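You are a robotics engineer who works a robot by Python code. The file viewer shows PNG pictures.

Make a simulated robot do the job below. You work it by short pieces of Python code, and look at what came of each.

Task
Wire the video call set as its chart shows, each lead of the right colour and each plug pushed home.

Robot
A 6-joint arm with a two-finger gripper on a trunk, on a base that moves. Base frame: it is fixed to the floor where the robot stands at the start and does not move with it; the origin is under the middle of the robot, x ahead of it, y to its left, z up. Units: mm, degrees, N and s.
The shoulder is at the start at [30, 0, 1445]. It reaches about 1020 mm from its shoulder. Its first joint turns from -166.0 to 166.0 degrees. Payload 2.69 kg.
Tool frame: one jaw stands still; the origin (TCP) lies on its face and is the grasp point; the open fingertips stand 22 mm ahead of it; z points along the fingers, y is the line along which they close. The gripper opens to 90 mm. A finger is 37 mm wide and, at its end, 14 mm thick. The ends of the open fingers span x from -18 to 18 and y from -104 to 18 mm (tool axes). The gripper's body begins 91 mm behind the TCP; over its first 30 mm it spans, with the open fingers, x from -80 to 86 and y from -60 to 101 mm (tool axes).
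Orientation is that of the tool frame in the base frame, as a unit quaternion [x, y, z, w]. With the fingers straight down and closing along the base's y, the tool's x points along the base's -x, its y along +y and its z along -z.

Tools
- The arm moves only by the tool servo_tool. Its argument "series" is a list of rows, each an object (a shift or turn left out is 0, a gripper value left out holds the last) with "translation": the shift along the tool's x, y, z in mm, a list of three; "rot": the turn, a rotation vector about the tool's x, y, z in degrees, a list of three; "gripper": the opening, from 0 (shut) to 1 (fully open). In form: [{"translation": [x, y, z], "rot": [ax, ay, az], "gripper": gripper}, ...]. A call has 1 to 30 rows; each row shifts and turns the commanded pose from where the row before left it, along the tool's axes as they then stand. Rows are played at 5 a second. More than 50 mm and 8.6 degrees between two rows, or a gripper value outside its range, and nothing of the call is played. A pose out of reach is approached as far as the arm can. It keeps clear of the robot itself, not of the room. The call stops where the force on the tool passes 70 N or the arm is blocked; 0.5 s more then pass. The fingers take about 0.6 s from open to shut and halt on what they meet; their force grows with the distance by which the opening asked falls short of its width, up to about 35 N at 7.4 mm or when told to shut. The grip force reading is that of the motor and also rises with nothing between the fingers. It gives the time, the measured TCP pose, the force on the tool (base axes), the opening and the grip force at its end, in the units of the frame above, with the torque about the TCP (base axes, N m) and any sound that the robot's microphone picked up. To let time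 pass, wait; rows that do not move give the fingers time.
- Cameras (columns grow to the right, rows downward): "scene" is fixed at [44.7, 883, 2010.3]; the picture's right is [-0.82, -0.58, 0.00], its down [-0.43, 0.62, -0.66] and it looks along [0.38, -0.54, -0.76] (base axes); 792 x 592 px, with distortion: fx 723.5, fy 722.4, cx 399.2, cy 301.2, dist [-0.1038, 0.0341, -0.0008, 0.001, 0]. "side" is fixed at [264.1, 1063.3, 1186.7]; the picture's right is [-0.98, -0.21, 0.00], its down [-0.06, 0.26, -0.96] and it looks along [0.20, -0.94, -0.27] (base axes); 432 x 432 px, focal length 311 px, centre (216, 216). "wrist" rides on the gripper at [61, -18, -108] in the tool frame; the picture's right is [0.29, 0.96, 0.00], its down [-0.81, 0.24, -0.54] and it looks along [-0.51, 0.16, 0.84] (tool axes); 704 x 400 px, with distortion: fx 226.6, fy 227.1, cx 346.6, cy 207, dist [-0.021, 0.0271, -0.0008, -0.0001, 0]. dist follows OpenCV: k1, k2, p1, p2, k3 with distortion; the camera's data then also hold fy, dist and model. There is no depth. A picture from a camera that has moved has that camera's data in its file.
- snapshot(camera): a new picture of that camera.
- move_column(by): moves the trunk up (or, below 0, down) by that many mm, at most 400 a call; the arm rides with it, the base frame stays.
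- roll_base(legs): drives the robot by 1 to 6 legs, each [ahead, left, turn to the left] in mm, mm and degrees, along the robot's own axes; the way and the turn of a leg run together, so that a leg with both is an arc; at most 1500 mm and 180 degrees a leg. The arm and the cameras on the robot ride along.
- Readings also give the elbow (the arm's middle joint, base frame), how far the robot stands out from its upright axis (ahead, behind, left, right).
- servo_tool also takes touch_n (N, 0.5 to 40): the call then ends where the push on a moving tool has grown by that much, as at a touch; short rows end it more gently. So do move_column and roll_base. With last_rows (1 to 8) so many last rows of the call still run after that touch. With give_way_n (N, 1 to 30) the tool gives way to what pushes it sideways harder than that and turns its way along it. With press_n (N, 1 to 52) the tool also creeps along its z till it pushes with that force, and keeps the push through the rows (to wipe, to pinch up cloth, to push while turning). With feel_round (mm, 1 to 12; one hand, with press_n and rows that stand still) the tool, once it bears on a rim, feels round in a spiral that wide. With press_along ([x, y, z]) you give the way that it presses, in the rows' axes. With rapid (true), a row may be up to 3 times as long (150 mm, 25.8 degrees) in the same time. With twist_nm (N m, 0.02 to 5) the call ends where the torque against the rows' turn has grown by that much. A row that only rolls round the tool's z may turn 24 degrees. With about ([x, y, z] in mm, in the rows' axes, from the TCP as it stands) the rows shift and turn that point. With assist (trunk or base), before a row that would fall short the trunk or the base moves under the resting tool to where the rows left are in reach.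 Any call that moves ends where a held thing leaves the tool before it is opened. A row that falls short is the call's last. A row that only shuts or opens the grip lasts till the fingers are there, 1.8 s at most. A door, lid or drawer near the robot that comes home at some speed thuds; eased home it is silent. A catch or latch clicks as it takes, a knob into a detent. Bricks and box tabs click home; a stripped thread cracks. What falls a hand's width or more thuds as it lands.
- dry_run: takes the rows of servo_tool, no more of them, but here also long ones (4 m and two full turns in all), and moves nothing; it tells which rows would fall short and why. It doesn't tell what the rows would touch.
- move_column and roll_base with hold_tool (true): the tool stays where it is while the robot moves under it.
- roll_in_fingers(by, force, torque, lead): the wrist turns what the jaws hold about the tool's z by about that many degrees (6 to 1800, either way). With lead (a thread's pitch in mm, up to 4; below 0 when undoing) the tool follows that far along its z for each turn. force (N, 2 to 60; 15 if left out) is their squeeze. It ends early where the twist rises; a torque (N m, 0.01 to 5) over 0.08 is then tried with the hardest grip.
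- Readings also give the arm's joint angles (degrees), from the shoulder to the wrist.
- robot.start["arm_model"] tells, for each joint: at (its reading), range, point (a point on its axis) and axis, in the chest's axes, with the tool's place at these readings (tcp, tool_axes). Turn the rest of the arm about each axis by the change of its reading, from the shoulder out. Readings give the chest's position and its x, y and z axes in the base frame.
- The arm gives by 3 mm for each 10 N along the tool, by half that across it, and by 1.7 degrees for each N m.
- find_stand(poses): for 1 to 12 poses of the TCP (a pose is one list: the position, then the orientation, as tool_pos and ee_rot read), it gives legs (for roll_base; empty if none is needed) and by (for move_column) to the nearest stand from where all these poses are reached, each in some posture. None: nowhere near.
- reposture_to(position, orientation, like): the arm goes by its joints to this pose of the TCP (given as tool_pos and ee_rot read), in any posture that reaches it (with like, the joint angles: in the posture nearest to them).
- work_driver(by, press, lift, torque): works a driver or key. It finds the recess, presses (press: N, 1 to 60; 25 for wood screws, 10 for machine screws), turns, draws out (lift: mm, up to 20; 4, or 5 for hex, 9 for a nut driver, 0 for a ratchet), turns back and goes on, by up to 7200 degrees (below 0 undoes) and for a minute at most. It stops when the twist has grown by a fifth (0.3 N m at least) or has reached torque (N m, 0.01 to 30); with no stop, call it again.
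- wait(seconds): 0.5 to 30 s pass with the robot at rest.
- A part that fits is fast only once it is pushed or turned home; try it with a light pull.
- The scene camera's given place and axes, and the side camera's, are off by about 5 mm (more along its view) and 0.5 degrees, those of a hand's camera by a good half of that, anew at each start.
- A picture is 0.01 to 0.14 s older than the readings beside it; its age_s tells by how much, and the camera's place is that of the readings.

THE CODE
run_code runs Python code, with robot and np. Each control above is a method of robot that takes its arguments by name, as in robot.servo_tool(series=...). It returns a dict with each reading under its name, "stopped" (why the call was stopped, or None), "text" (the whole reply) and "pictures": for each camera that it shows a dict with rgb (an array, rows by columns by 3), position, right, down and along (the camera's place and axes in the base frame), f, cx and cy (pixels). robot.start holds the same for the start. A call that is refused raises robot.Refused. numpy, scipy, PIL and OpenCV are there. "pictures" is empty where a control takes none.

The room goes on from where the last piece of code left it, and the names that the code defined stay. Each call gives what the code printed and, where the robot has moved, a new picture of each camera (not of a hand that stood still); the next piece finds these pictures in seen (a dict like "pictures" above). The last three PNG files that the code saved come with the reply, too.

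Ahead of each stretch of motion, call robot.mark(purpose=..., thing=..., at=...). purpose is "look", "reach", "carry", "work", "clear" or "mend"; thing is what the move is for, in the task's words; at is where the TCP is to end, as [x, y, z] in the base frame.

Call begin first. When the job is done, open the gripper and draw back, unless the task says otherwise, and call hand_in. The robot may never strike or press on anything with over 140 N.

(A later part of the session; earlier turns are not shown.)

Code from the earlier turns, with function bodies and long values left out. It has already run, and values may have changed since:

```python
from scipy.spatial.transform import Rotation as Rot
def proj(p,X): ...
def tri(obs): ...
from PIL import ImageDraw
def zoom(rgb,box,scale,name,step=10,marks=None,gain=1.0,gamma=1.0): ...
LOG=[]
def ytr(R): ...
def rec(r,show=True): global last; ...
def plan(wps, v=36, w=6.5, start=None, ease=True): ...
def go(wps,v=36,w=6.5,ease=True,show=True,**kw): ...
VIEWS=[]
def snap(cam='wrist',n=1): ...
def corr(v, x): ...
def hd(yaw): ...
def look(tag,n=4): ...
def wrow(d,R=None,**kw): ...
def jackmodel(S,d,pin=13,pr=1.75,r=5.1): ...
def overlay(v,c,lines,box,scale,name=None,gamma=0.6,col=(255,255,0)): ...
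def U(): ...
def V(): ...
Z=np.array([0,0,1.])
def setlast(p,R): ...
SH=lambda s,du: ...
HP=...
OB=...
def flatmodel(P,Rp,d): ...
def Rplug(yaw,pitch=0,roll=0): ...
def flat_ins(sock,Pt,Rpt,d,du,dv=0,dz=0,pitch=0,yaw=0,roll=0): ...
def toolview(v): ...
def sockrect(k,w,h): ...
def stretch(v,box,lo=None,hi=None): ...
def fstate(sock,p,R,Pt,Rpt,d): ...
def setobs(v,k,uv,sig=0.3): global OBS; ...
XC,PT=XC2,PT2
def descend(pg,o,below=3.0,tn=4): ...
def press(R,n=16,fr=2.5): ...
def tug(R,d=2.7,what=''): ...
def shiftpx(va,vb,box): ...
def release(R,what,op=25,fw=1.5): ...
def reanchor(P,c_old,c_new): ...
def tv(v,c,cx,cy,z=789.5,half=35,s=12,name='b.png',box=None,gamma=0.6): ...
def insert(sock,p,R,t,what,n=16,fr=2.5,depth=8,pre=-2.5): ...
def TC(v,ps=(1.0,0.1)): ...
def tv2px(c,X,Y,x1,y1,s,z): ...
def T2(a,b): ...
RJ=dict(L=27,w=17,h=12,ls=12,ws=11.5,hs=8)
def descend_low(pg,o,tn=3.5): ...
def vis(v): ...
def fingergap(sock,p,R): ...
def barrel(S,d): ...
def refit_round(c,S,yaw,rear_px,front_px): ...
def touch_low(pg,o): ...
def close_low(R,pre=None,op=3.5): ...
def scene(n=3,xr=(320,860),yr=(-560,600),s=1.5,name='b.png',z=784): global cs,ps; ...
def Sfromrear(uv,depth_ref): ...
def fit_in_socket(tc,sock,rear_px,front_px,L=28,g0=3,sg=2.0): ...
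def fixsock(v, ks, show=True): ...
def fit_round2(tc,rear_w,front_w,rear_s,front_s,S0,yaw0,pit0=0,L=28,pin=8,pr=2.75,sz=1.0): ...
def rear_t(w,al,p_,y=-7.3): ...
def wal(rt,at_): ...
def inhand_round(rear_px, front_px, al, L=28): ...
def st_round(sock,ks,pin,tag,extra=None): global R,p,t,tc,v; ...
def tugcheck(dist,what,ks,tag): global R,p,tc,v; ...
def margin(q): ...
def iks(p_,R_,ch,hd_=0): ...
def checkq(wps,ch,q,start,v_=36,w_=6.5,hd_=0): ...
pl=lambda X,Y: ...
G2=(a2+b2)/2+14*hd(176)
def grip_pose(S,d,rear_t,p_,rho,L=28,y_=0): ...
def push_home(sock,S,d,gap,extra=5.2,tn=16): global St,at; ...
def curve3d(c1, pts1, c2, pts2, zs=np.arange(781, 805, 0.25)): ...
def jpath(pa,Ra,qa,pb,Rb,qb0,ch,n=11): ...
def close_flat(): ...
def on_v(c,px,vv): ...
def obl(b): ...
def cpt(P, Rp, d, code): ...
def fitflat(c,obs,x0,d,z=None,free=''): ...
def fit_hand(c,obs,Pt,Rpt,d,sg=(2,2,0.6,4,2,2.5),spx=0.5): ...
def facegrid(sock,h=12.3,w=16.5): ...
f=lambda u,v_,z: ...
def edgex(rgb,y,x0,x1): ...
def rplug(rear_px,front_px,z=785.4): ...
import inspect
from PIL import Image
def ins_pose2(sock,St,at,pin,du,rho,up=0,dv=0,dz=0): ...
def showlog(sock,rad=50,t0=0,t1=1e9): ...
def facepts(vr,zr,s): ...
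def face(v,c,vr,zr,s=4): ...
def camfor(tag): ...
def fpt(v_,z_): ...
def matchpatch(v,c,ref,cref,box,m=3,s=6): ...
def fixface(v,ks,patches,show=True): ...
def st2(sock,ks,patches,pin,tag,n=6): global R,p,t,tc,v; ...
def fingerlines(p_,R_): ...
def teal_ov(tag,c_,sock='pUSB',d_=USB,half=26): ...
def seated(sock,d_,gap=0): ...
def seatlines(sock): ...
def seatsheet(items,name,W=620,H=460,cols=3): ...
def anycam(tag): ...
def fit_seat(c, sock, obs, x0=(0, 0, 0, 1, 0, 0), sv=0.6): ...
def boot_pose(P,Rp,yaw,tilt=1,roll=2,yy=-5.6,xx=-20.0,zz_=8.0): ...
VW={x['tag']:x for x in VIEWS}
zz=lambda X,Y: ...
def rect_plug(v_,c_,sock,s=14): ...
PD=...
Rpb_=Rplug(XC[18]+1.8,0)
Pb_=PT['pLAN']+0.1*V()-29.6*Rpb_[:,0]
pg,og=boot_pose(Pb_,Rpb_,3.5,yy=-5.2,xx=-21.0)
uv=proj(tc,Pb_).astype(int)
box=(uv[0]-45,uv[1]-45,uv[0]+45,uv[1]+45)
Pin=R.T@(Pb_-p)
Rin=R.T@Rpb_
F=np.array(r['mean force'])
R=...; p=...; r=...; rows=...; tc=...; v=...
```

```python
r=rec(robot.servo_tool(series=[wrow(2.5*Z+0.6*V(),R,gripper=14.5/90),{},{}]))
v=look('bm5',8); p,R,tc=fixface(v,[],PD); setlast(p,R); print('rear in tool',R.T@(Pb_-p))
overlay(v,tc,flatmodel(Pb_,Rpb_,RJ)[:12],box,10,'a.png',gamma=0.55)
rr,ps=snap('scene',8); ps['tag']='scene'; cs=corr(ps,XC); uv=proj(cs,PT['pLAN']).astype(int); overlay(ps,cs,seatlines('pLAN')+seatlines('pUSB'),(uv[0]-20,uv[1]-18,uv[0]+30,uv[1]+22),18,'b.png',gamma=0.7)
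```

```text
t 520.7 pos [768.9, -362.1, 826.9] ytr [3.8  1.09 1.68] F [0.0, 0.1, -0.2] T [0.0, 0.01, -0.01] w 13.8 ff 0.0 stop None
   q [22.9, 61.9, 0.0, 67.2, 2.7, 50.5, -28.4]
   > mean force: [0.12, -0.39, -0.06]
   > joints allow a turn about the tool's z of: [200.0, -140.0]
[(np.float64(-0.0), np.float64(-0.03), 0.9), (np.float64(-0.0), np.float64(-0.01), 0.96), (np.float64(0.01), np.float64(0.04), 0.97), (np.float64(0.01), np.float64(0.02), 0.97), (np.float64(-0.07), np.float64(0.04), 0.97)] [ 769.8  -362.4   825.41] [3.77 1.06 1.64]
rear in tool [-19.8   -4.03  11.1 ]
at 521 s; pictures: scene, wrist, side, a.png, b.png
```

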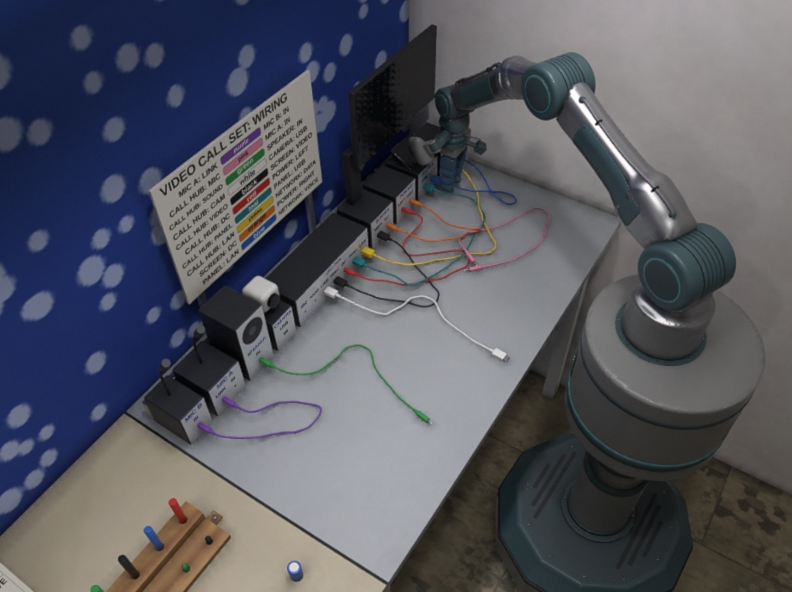

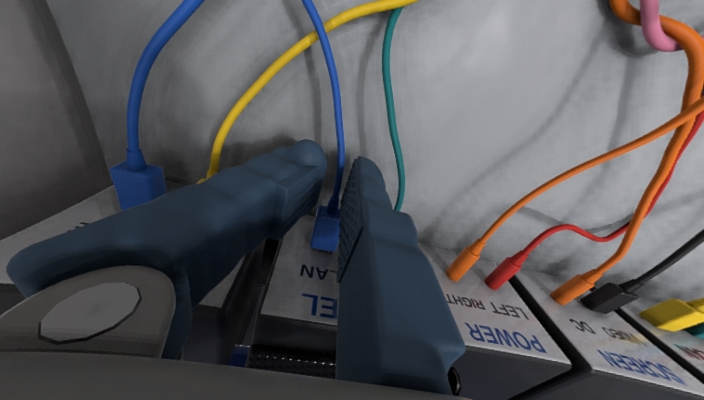

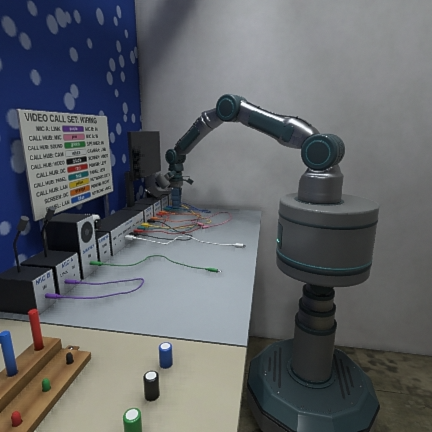

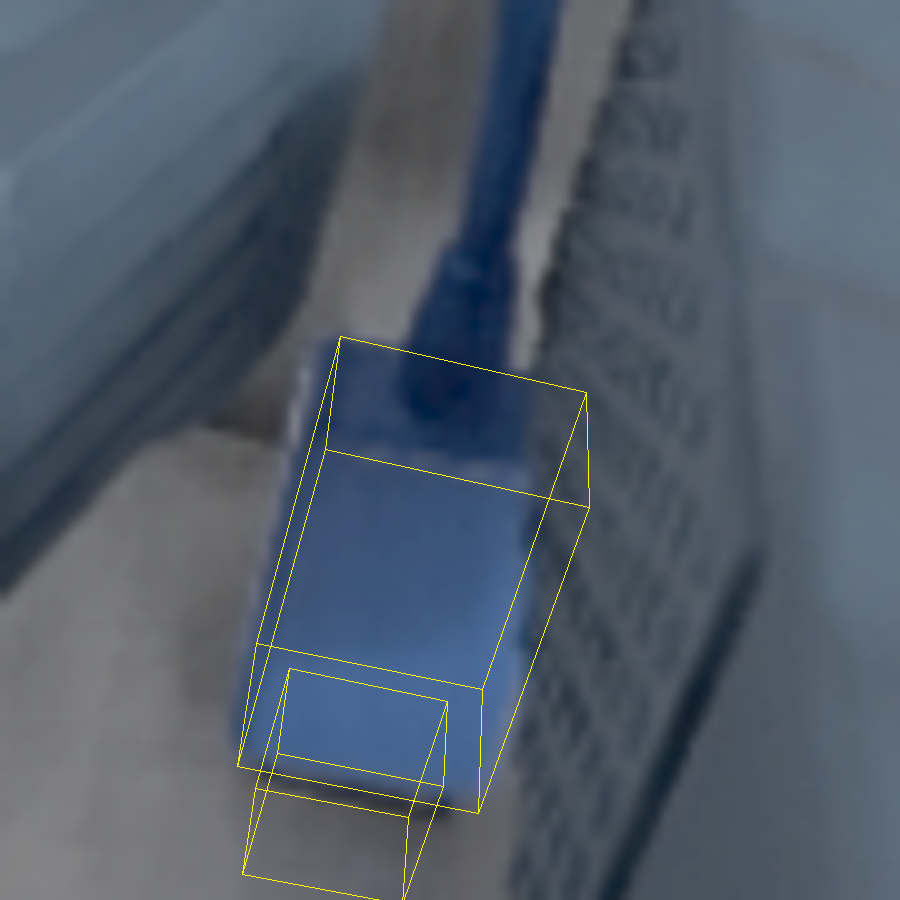

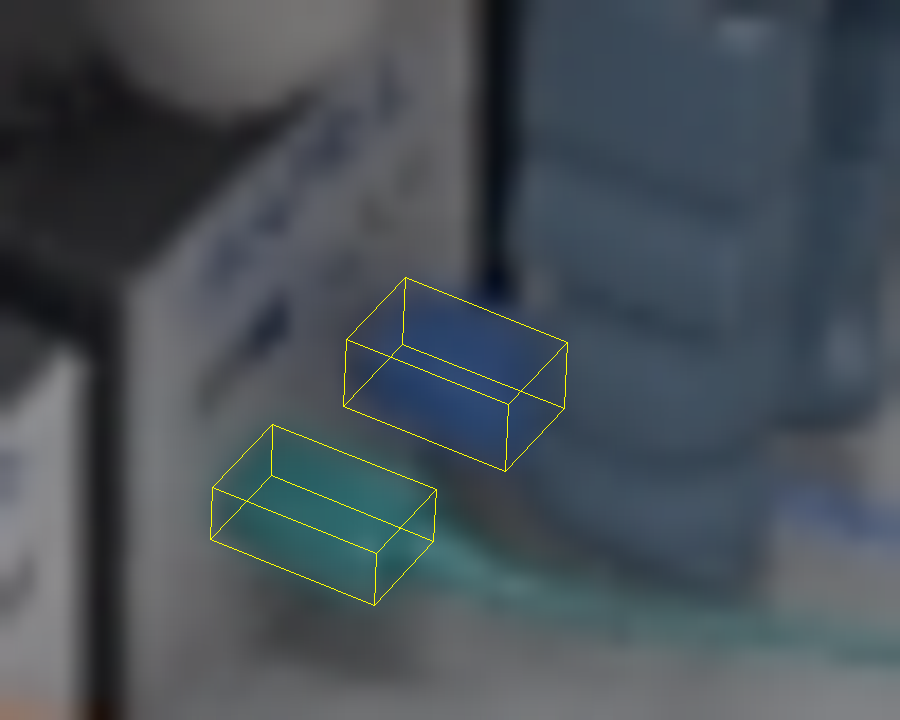

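```python
r=rec(robot.servo_tool(series=[wrow(-3.5*Z-1.0*U()+0.3*V(),R),wrow(-4.0*Z,R),{},{'gripper':0.0},{},{}]))
v=look('bm6',8); p,R,tc=fixface(v,[],PD); setlast(p,R); print('rear in tool',R.T@(Pb_-p))
overlay(v,tc,flatmodel(Pb_,Rpb_,RJ)[:12],(287,180,377,270),10,'a.png',gamma=0.55)
```

```text
t 522.6 pos [767.0, -361.8, 817.8] ytr [4.03 0.87 1.92] F [-0.8, 2.0, 0.4] T [0.09, 0.01, 0.11] w 5.9 ff 34.5 stop None
   q [22.9, 62.5, 0.0, 67.3, 2.9, 49.9, -28.8]
   > mean force: [-0.26, 1.06, 0.3]
   > joints allow a turn about the tool's z of: [200.0, -140.0]
[(np.float64(0.02), np.float64(-0.0), 0.92), (np.float64(-0.02), np.float64(-0.05), 0.96), (np.float64(-0.05), np.float64(0.11), 0.96), (np.float64(-0.02), np.float64(0.03), 0.97), (np.float64(-0.07), np.float64(0.05), 0.97)] [ 768.18 -361.48  817.03] [4.01 1.08 1.88]
rear in tool [-21.5   -4.92   2.7 ]
at 523 s; pictures: scene, wrist, side, a.png
```

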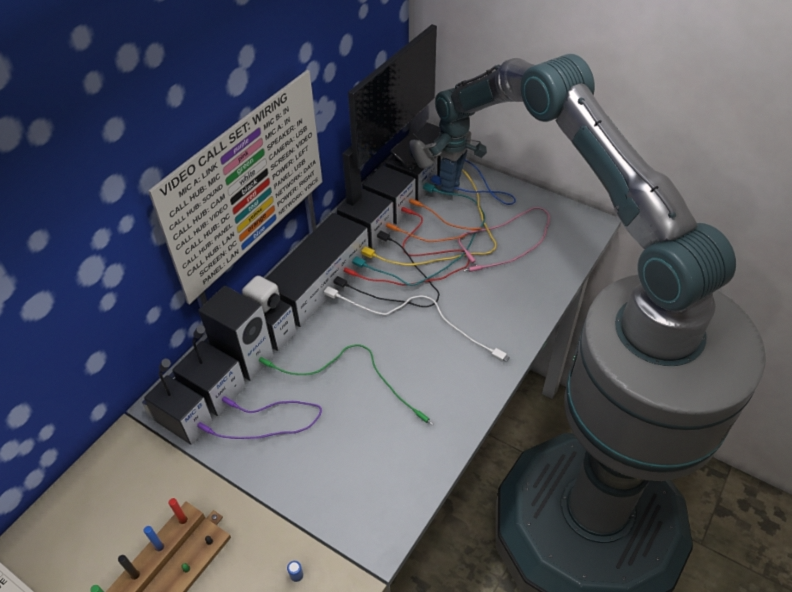

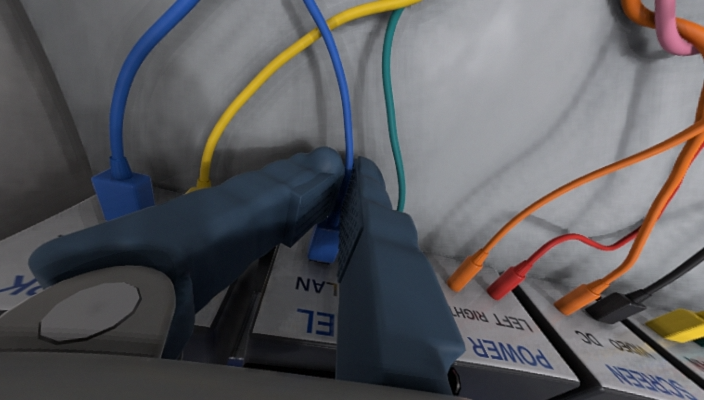

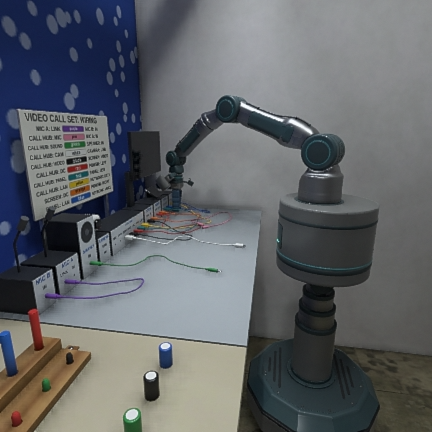

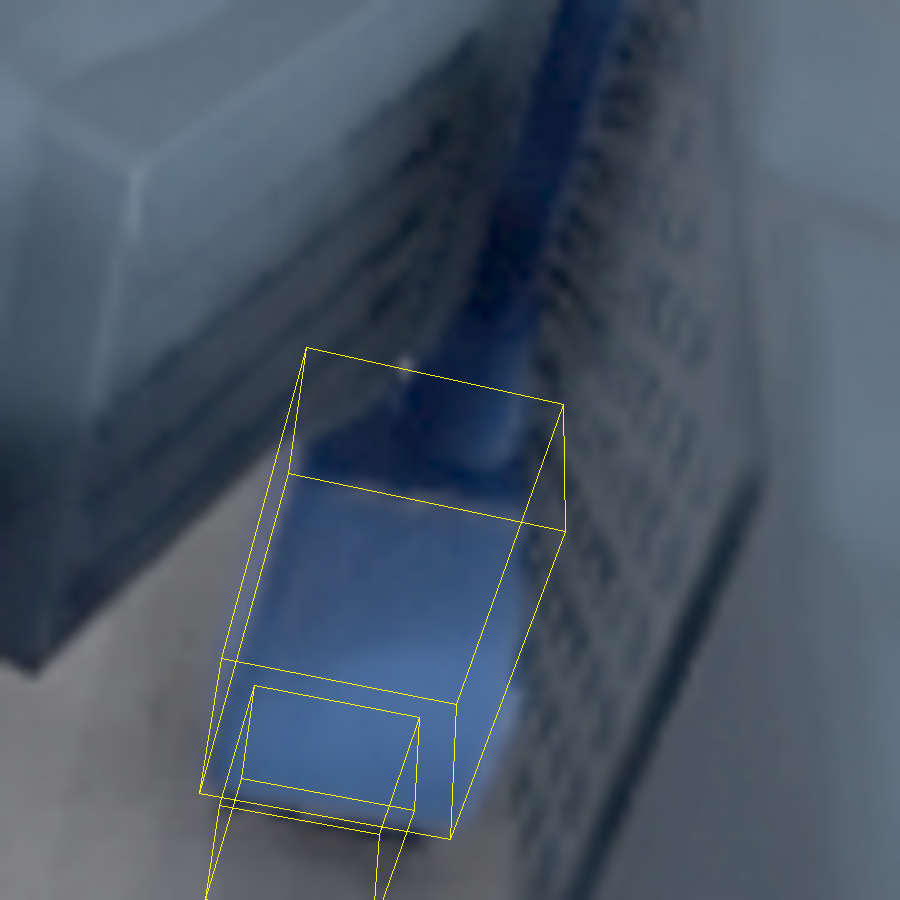

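```python
Pin=R.T@(Pb_-p); Rin=R.T@Rpb_
M=PT['pLAN']+2.0*U(); Q_=Rot.from_rotvec([0,0,np.radians(-1.8)]).as_matrix(); Rn=Q_@R; pn=M+Q_@(p-M)+2.0*U()+0.3*V()
robot.mark(purpose='mend',thing='press the blue plug home in PANEL: LAN',at=(pn+2*U()).tolist())
rows,Q=plan([(pn,ytr(Rn))],v=3,w=2.8,ease=False); rows+=[wrow(1.55*U()+0.06*Z,Rn)]*5
r=rec(robot.servo_tool(series=rows,touch_n=23))
v=look('bm7',8); p,R,tc=fixface(v,[],PD); setlast(p,R)
fr=p+R@(Pin+27*Rin[:,0])-PT['pLAN']; print('front',fr@U(),fr@V(),fr[2])
seatsheet([(v,tc,'pLAN')],'a.png',W=900,H=900,cols=1)
```

```text
t 524.7 pos [769.2, -360.9, 816.5] ytr [2.07 0.38 2.06] F [-3.0, -0.5, 0.7] T [0.04, -0.04, 0.09] w 5.9 ff 34.2 stop stopped in row 6: the force on the tool changed by as much as was asked; the commanded pose now lies on the row's line, as far along as the tool got
   q [22.7, 63.3, 0.0, 65.8, 2.7, 51.4, -26.4]
   > joints allow a turn about the tool's z of: [190.0, -140.0]
   > stopped in row 6: the force on the tool changed by as much as was asked; the commanded pose now lies on the row's line, as far along as the tool got
[(np.float64(-0.01), np.float64(0.03), 0.89), (np.float64(0.0), np.float64(0.0), 0.95), (np.float64(0.01), np.float64(0.0), 0.95), (np.float64(0.06), np.float64(-0.07), 0.97), (np.float64(0.05), np.float64(-0.02), 0.97)] [ 770.38 -360.3   816.78] [1.96 0.33 2.05]
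front -0.5346601977735178 -0.6079015241294382 -0.8983032568996805
at 525 s; pictures: scene, wrist, side, a.png
```

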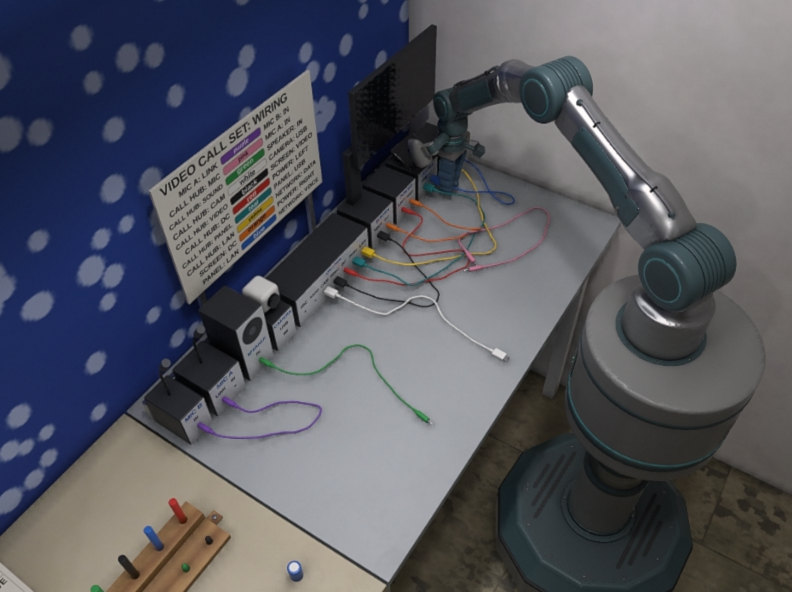

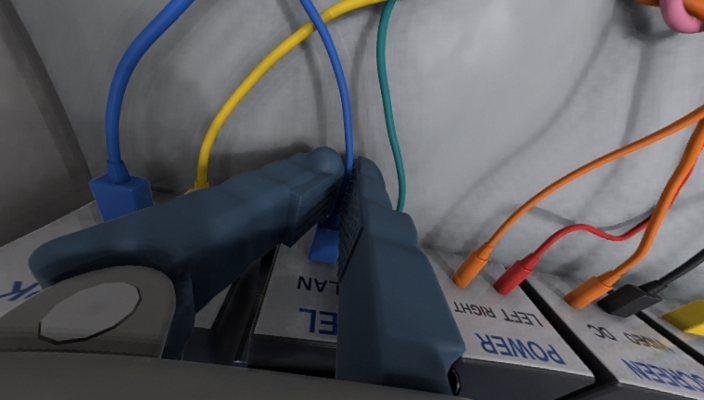

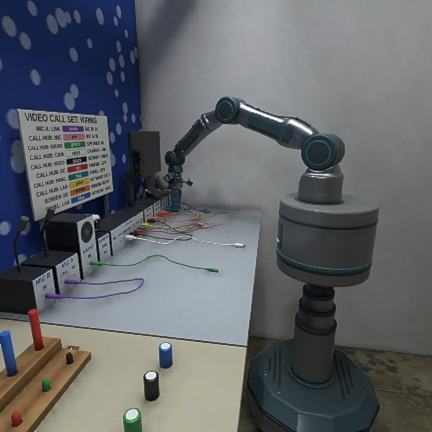

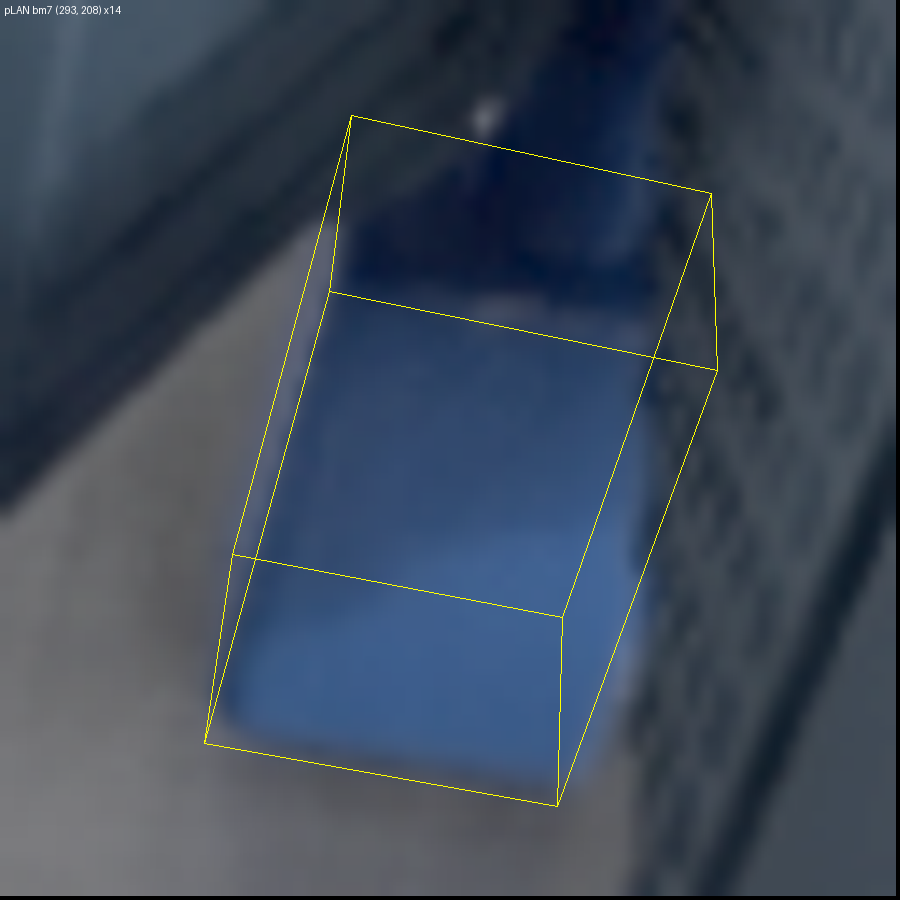

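```python
ims=[]; labs=[]
for tg in ('pLAN4','pLAN5','pLAN7'):
    p_,R_,c_=fixface(VW[tg],[],[('pLAN1',(-392,-412,830,844)),('pLAN1',(-394,-406,851,866))]+PD[2:],False); ims.append(rect_plug(VW[tg],c_,'pLAN',9)); labs.append((tg,(c_['position']-PT['pLAN']).round()))
ims.append(rect_plug(v,tc,'pLAN',9)); labs.append(('now',(tc['position']-PT['pLAN']).round()))
VW={x['tag']:x for x in VIEWS}
cy=fixsock(VW['ylan_rel'],['hMIC','hSND'],False)[2]; ims.append(rect_plug(VW['ylan_rel'],cy,'hLAN',9)); labs.append(('hLAN',(cy['position']-PT['hLAN']).round()))
print(labs)
im=Image.fromarray(np.hstack(ims)); dr=ImageDraw.Draw(im); y=(848-814.6-6.15)*9
for i in range(5): dr.line([(i*396+60,y),(i*396+120,y)],fill=(255,255,0)); dr.line([(i*396+280,y),(i*396+340,y)],fill=(255,255,0))
im.save('a.png')
```

```text
[('pLAN4', array([-98., -42., 111.])), ('pLAN5', array([-96., -42., 111.])), ('pLAN7', array([-99., -41., 110.])), ('now', array([-108.,  -22.,  108.])), ('hLAN', array([-95., -40., 109.]))]
at 525 s; pictures: a.png
```

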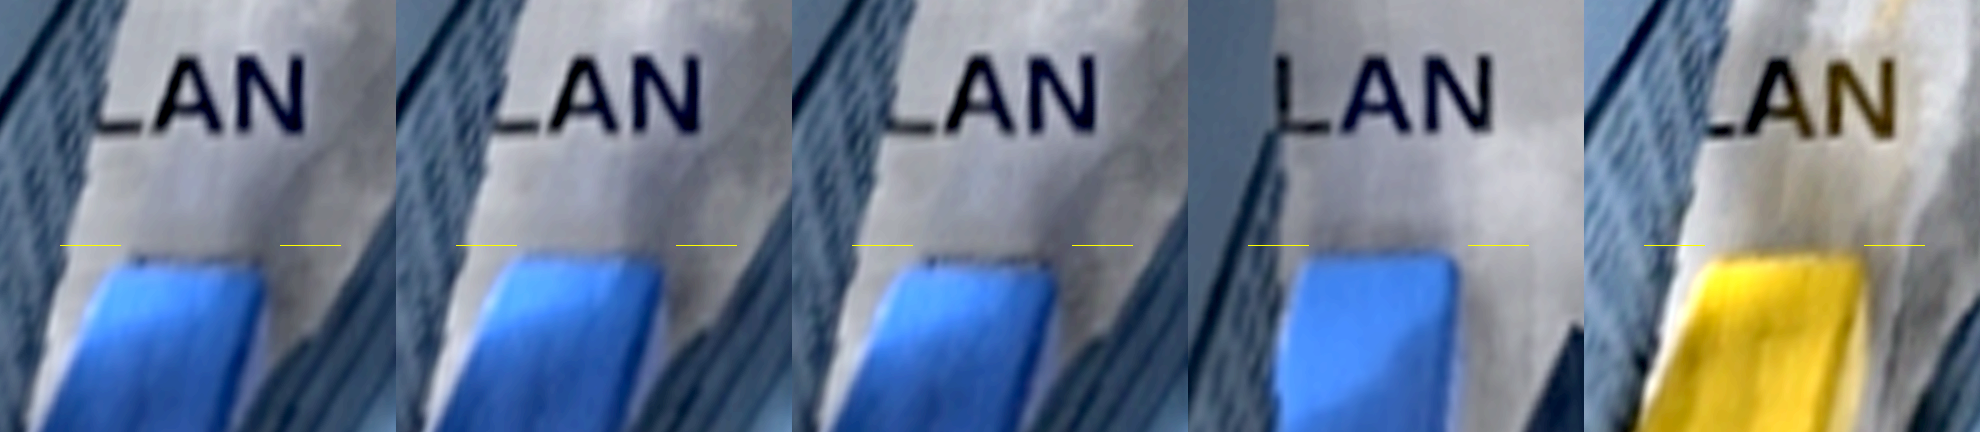

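```python
robot.mark(purpose='clear',thing='blue plug in PANEL: LAN',at=(p+[0,0,30]).tolist())
r=rec(robot.servo_tool(series=[{'gripper':16/90},wrow(-2.0*U()+1.0*V(),R)]))
v=look('bm8',8); p,R,tc=fixface(v,[],PD); setlast(p,R)
ims=[ims[3],rect_plug(v,tc,'pLAN',9)]
im=Image.fromarray(np.hstack(ims)); dr=ImageDraw.Draw(im)
for i in range(2): dr.line([(i*396+60,y),(i*396+120,y)],fill=(255,255,0)); dr.line([(i*396+280,y),(i*396+340,y)],fill=(255,255,0))
im.save('c.png')
scene(10,(440,840),(-480,0),3)
zoom(ps['rgb'],(420,195,560,290),11,'a.png')
```

```text
t 525.8 pos [768.6, -358.7, 819.0] ytr [2.08 1.06 1.81] F [-0.5, -0.1, 0.1] T [0.01, -0.02, 0.0] w 16.0 ff 0.2 stop None
   q [22.6, 62.3, 0.0, 67.7, 2.7, 49.6, -26.5]
   > joints allow a turn about the tool's z of: [190.0, -140.0]
[(np.float64(0.01), np.float64(-0.01), 0.87), (np.float64(-0.01), np.float64(-0.03), 0.94), (np.float64(-0.05), np.float64(0.09), 0.95), (np.float64(0.0), np.float64(0.02), 0.97), (np.float64(-0.04), np.float64(0.02), 0.96)] [ 768.75 -358.36  817.84] [2.07 1.01 1.72]
at 526 s; pictures: scene, wrist, side, c.png, b.png, a.png
```

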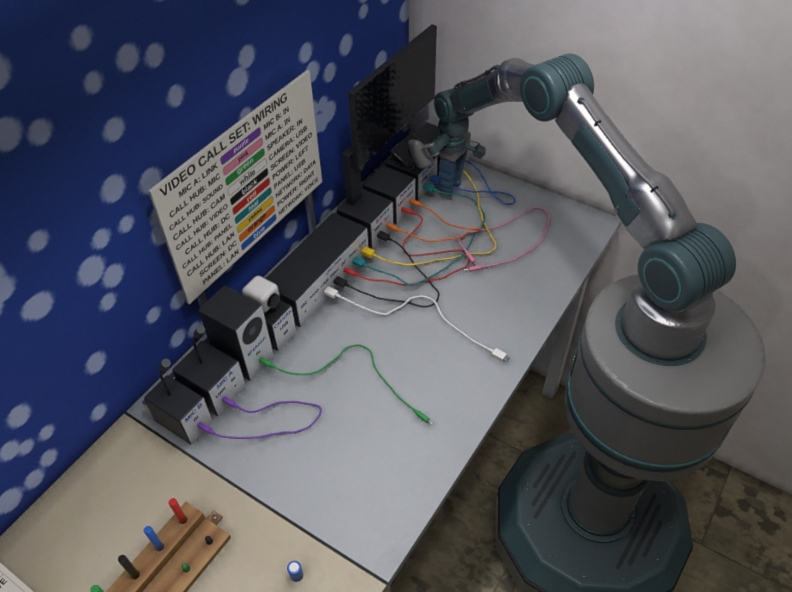

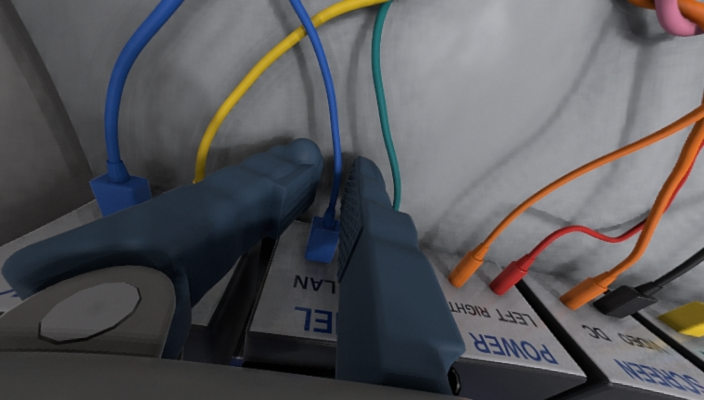

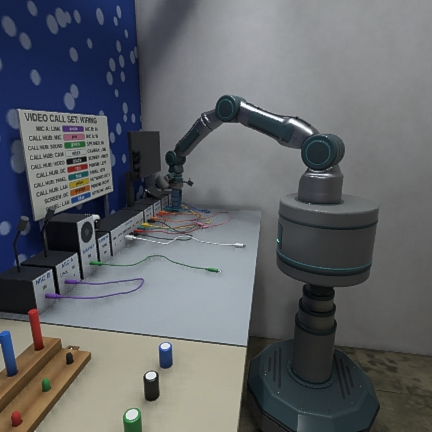

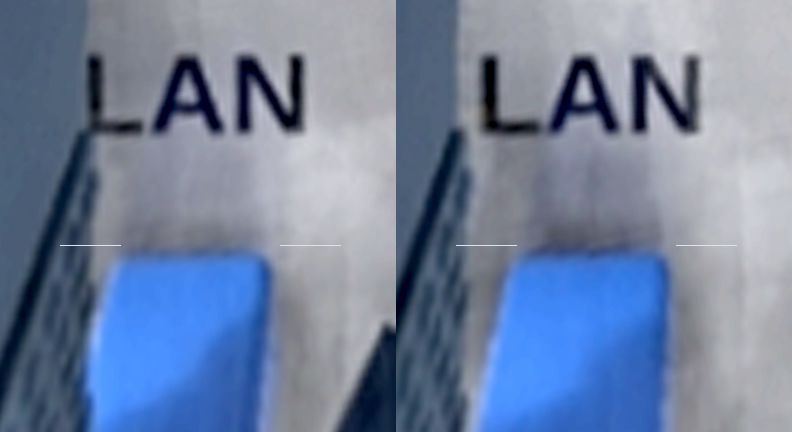

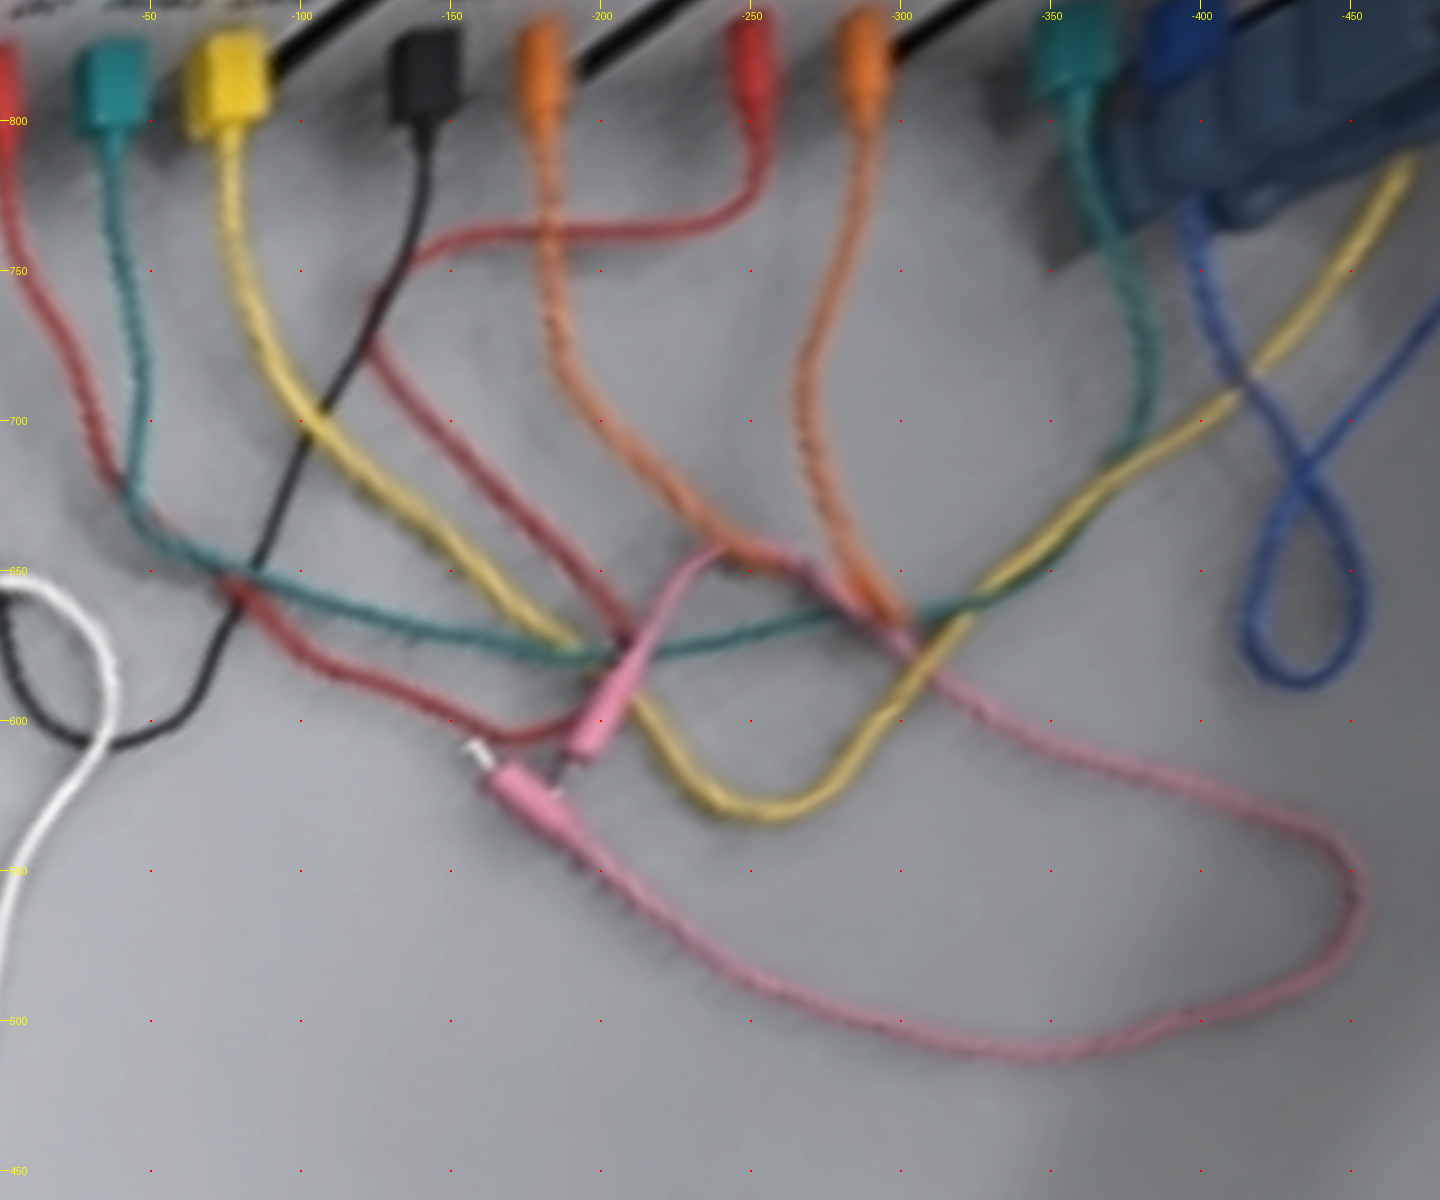

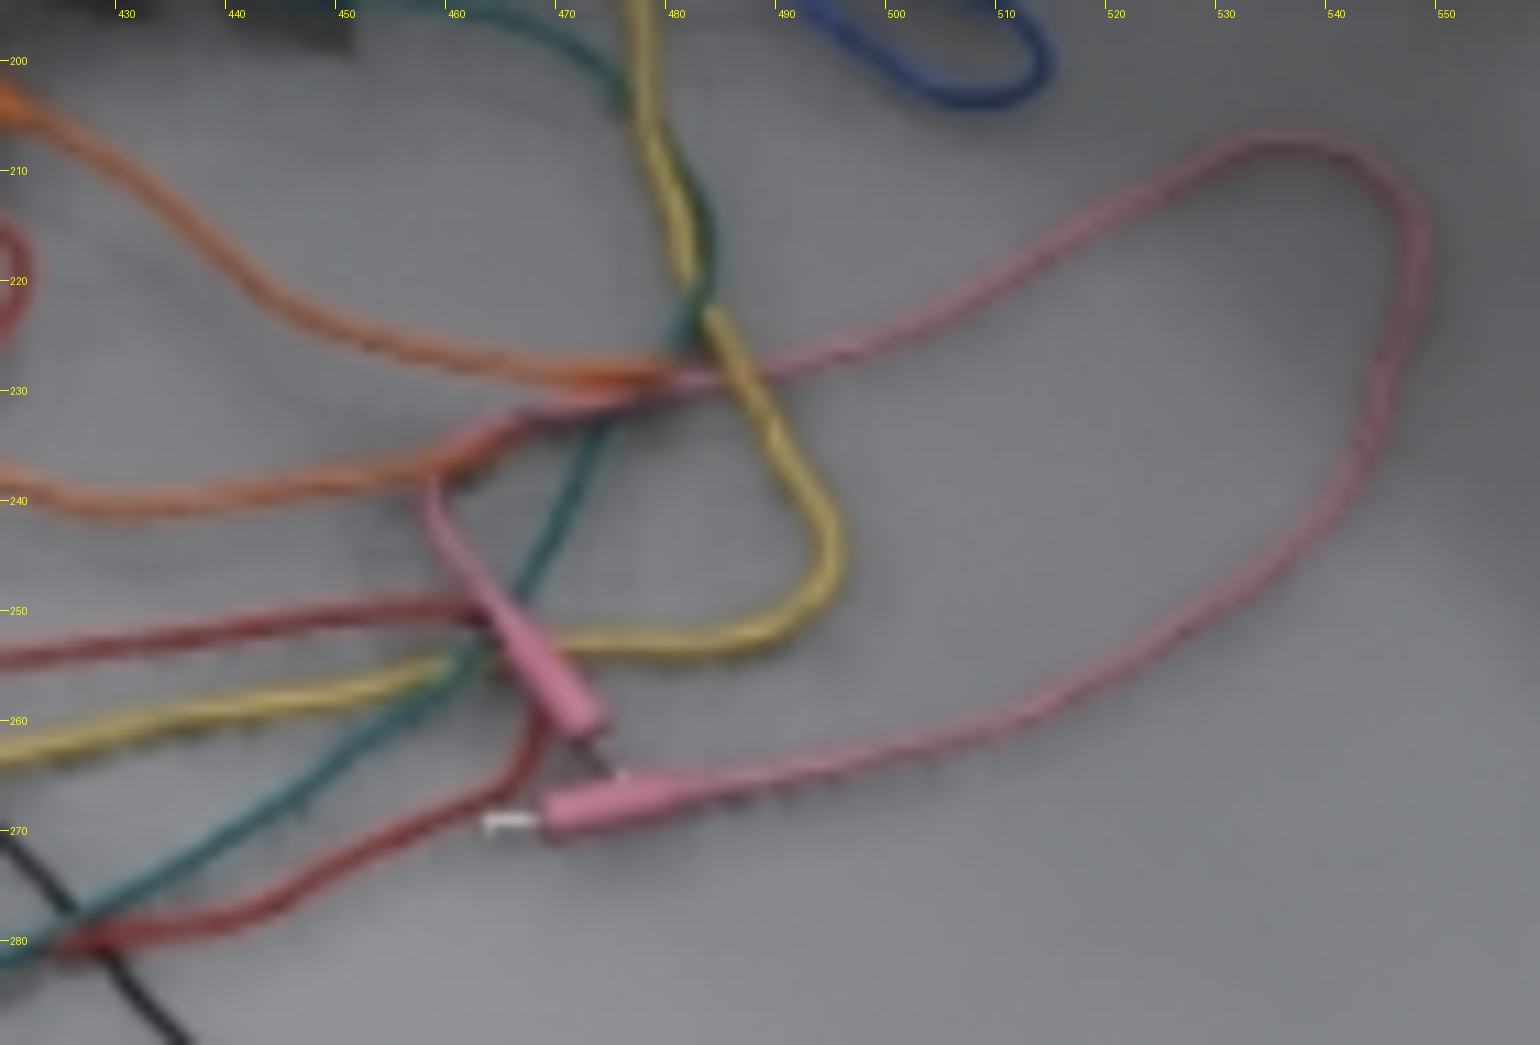

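```python
for e in LOG:
    if 283<e['clock']<322: print(round(e['clock'],1),np.round(e['tool_pos'],1),ytr(Rot.from_quat(e['ee_rot']).as_matrix()).round(1),np.round(e['wrist_force'],1),e['width'],e['finger_force'],np.round(e['joint angles']),(e['stopped'] or '')[:40])
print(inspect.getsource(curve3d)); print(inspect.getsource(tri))
rr,psd=snap('side',12); psd['tag']='side'; cd=corr(psd,XC)
zoom(psd['rgb'],(150,195,250,245),16,'a.png')
a=Image.fromarray(VW['tm1']['rgb'][0:130,480:704].astype(np.uint8)).resize((896,520),Image.BICUBIC); b=Image.fromarray(VW['bm1']['rgb'][0:130,480:704].astype(np.uint8)).resize((896,520),Image.BICUBIC)
im=Image.new('RGB',(1792,520)); im.paste(a,(0,0)); im.paste(b,(896,0)); im.save('b.png')
zoom(VW['Tc2']['rgb'],(0,0,704,400),2,'c.png')
```

```text
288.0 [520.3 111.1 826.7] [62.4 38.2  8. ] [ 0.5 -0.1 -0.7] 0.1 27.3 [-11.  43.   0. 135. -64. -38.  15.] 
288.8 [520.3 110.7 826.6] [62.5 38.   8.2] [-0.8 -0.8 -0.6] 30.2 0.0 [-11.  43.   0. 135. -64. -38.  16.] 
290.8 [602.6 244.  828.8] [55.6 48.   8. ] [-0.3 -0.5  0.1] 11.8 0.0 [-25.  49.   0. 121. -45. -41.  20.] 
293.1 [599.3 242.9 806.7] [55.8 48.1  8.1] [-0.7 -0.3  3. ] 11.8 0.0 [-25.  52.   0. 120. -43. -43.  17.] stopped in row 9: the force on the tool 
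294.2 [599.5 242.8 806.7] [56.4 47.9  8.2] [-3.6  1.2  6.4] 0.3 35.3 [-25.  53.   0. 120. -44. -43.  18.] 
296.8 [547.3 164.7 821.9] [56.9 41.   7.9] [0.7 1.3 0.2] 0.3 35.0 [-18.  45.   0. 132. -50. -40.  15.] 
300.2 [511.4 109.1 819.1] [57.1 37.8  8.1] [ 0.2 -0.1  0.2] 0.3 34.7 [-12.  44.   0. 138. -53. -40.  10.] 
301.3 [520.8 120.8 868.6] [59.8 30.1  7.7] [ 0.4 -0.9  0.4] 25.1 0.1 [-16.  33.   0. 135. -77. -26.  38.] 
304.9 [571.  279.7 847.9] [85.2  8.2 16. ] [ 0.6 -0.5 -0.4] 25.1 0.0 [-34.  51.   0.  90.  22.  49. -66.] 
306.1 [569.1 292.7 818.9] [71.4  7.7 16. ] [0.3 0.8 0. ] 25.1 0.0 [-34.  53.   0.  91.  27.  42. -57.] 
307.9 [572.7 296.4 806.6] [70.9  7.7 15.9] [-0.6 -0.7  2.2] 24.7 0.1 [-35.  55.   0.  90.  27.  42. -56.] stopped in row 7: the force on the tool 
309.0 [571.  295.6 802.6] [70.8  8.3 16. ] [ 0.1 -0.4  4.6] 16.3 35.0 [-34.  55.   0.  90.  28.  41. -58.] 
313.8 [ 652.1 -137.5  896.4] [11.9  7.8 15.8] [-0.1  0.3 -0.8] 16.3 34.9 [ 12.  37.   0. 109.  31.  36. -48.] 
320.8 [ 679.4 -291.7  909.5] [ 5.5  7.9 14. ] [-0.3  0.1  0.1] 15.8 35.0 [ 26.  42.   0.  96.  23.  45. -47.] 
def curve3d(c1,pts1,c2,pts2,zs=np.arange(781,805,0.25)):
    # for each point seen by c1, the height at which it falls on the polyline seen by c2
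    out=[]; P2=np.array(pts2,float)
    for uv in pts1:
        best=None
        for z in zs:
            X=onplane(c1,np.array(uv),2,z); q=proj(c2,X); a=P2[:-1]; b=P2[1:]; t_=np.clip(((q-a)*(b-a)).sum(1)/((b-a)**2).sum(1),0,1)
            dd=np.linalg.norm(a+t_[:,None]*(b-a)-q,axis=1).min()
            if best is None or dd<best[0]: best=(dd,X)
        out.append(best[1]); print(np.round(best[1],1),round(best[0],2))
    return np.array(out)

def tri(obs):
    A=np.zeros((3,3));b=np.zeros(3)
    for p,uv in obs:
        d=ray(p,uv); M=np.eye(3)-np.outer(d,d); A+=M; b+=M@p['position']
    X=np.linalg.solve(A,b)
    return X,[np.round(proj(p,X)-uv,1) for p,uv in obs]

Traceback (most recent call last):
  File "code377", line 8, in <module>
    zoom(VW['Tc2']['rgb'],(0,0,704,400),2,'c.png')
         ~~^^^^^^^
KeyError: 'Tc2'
at 526 s; pictures: a.png, b.png
```

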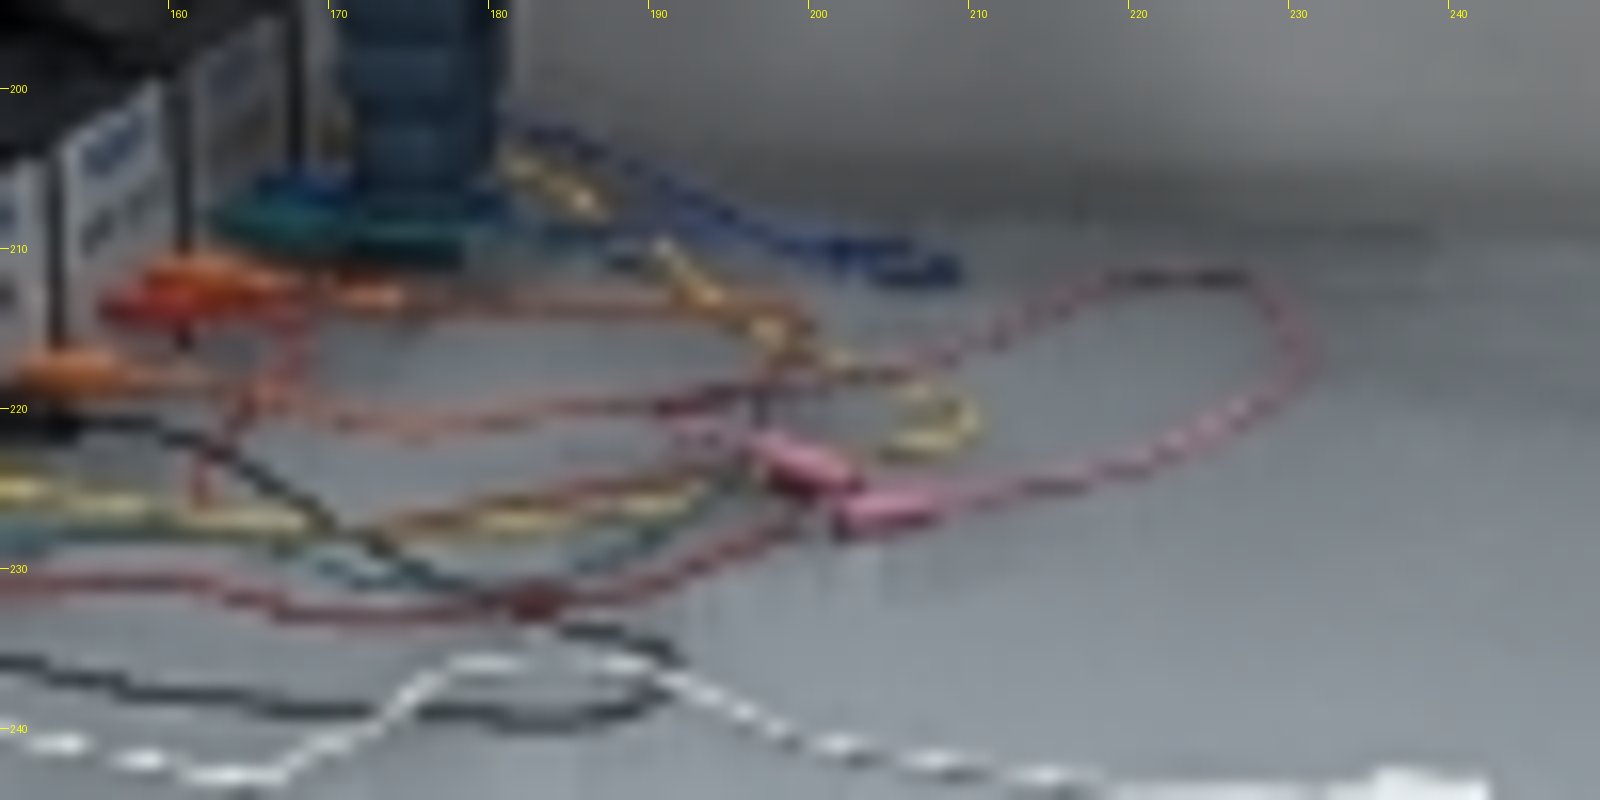

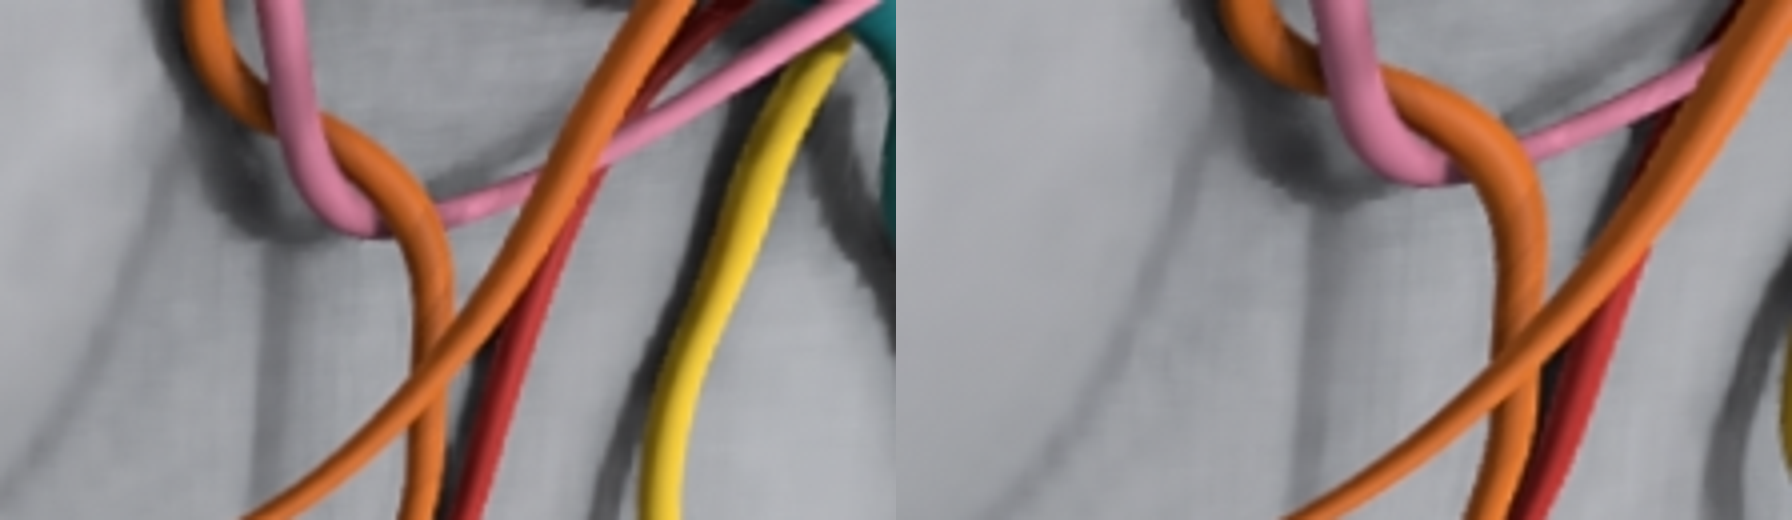

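```python
print(G2); print(OB); print({k:x.shape for k,x in HP.items()})
a=overlay(ps,cs,jackmodel(np.array(G2),hd(176),13,1.75,5.1),(405,398,445,432),20,None,gamma=0.9)
b=overlay(ps,cs,[],(480,338,520,372),20,None,gamma=1.3)
im=Image.new('RGB',(1600,680)); im.paste(a,(0,0)); im.paste(b,(800,0)); im.save('a.png')
```

```text
[435.43 232.93 785.4 ]
{'boxes': (0, 100, -498, 543, 700, 869), 'speaker': (0, 100, 286, 367, 700, 954), 'cube': (27, 76, 212, 271, 869, 931), 'lens': (15, 27, 225, 258, 890, 925), 'screen': (54, 72, -462, -122, 981, 1180), 'post': (60, 80, -150, -118, 869, 1000), 'chart': (126, 140, -90, 362, 940, 1240), 'wall': (-600, 200, -700, -531, 0, 2000), 'back': (150, 300, -700, 900, 0, 2000), 'table': (-465, 150, -528, 548, 700, 780), 'panel1': (16, 38, -388, -298, 869, 888), 'panel2': (38, 60, -388, -298, 869, 902), 'panel3': (60, 90, -388, -298, 869, 918)}
{'finger': (532, 3), 'body': (1004, 3), 'motor': (146, 3), 'grey': (560, 3), 'cam': (196, 3), 'flange': (968, 3), 'wrist': (1024, 3)}
at 526 s; pictures: a.png
```

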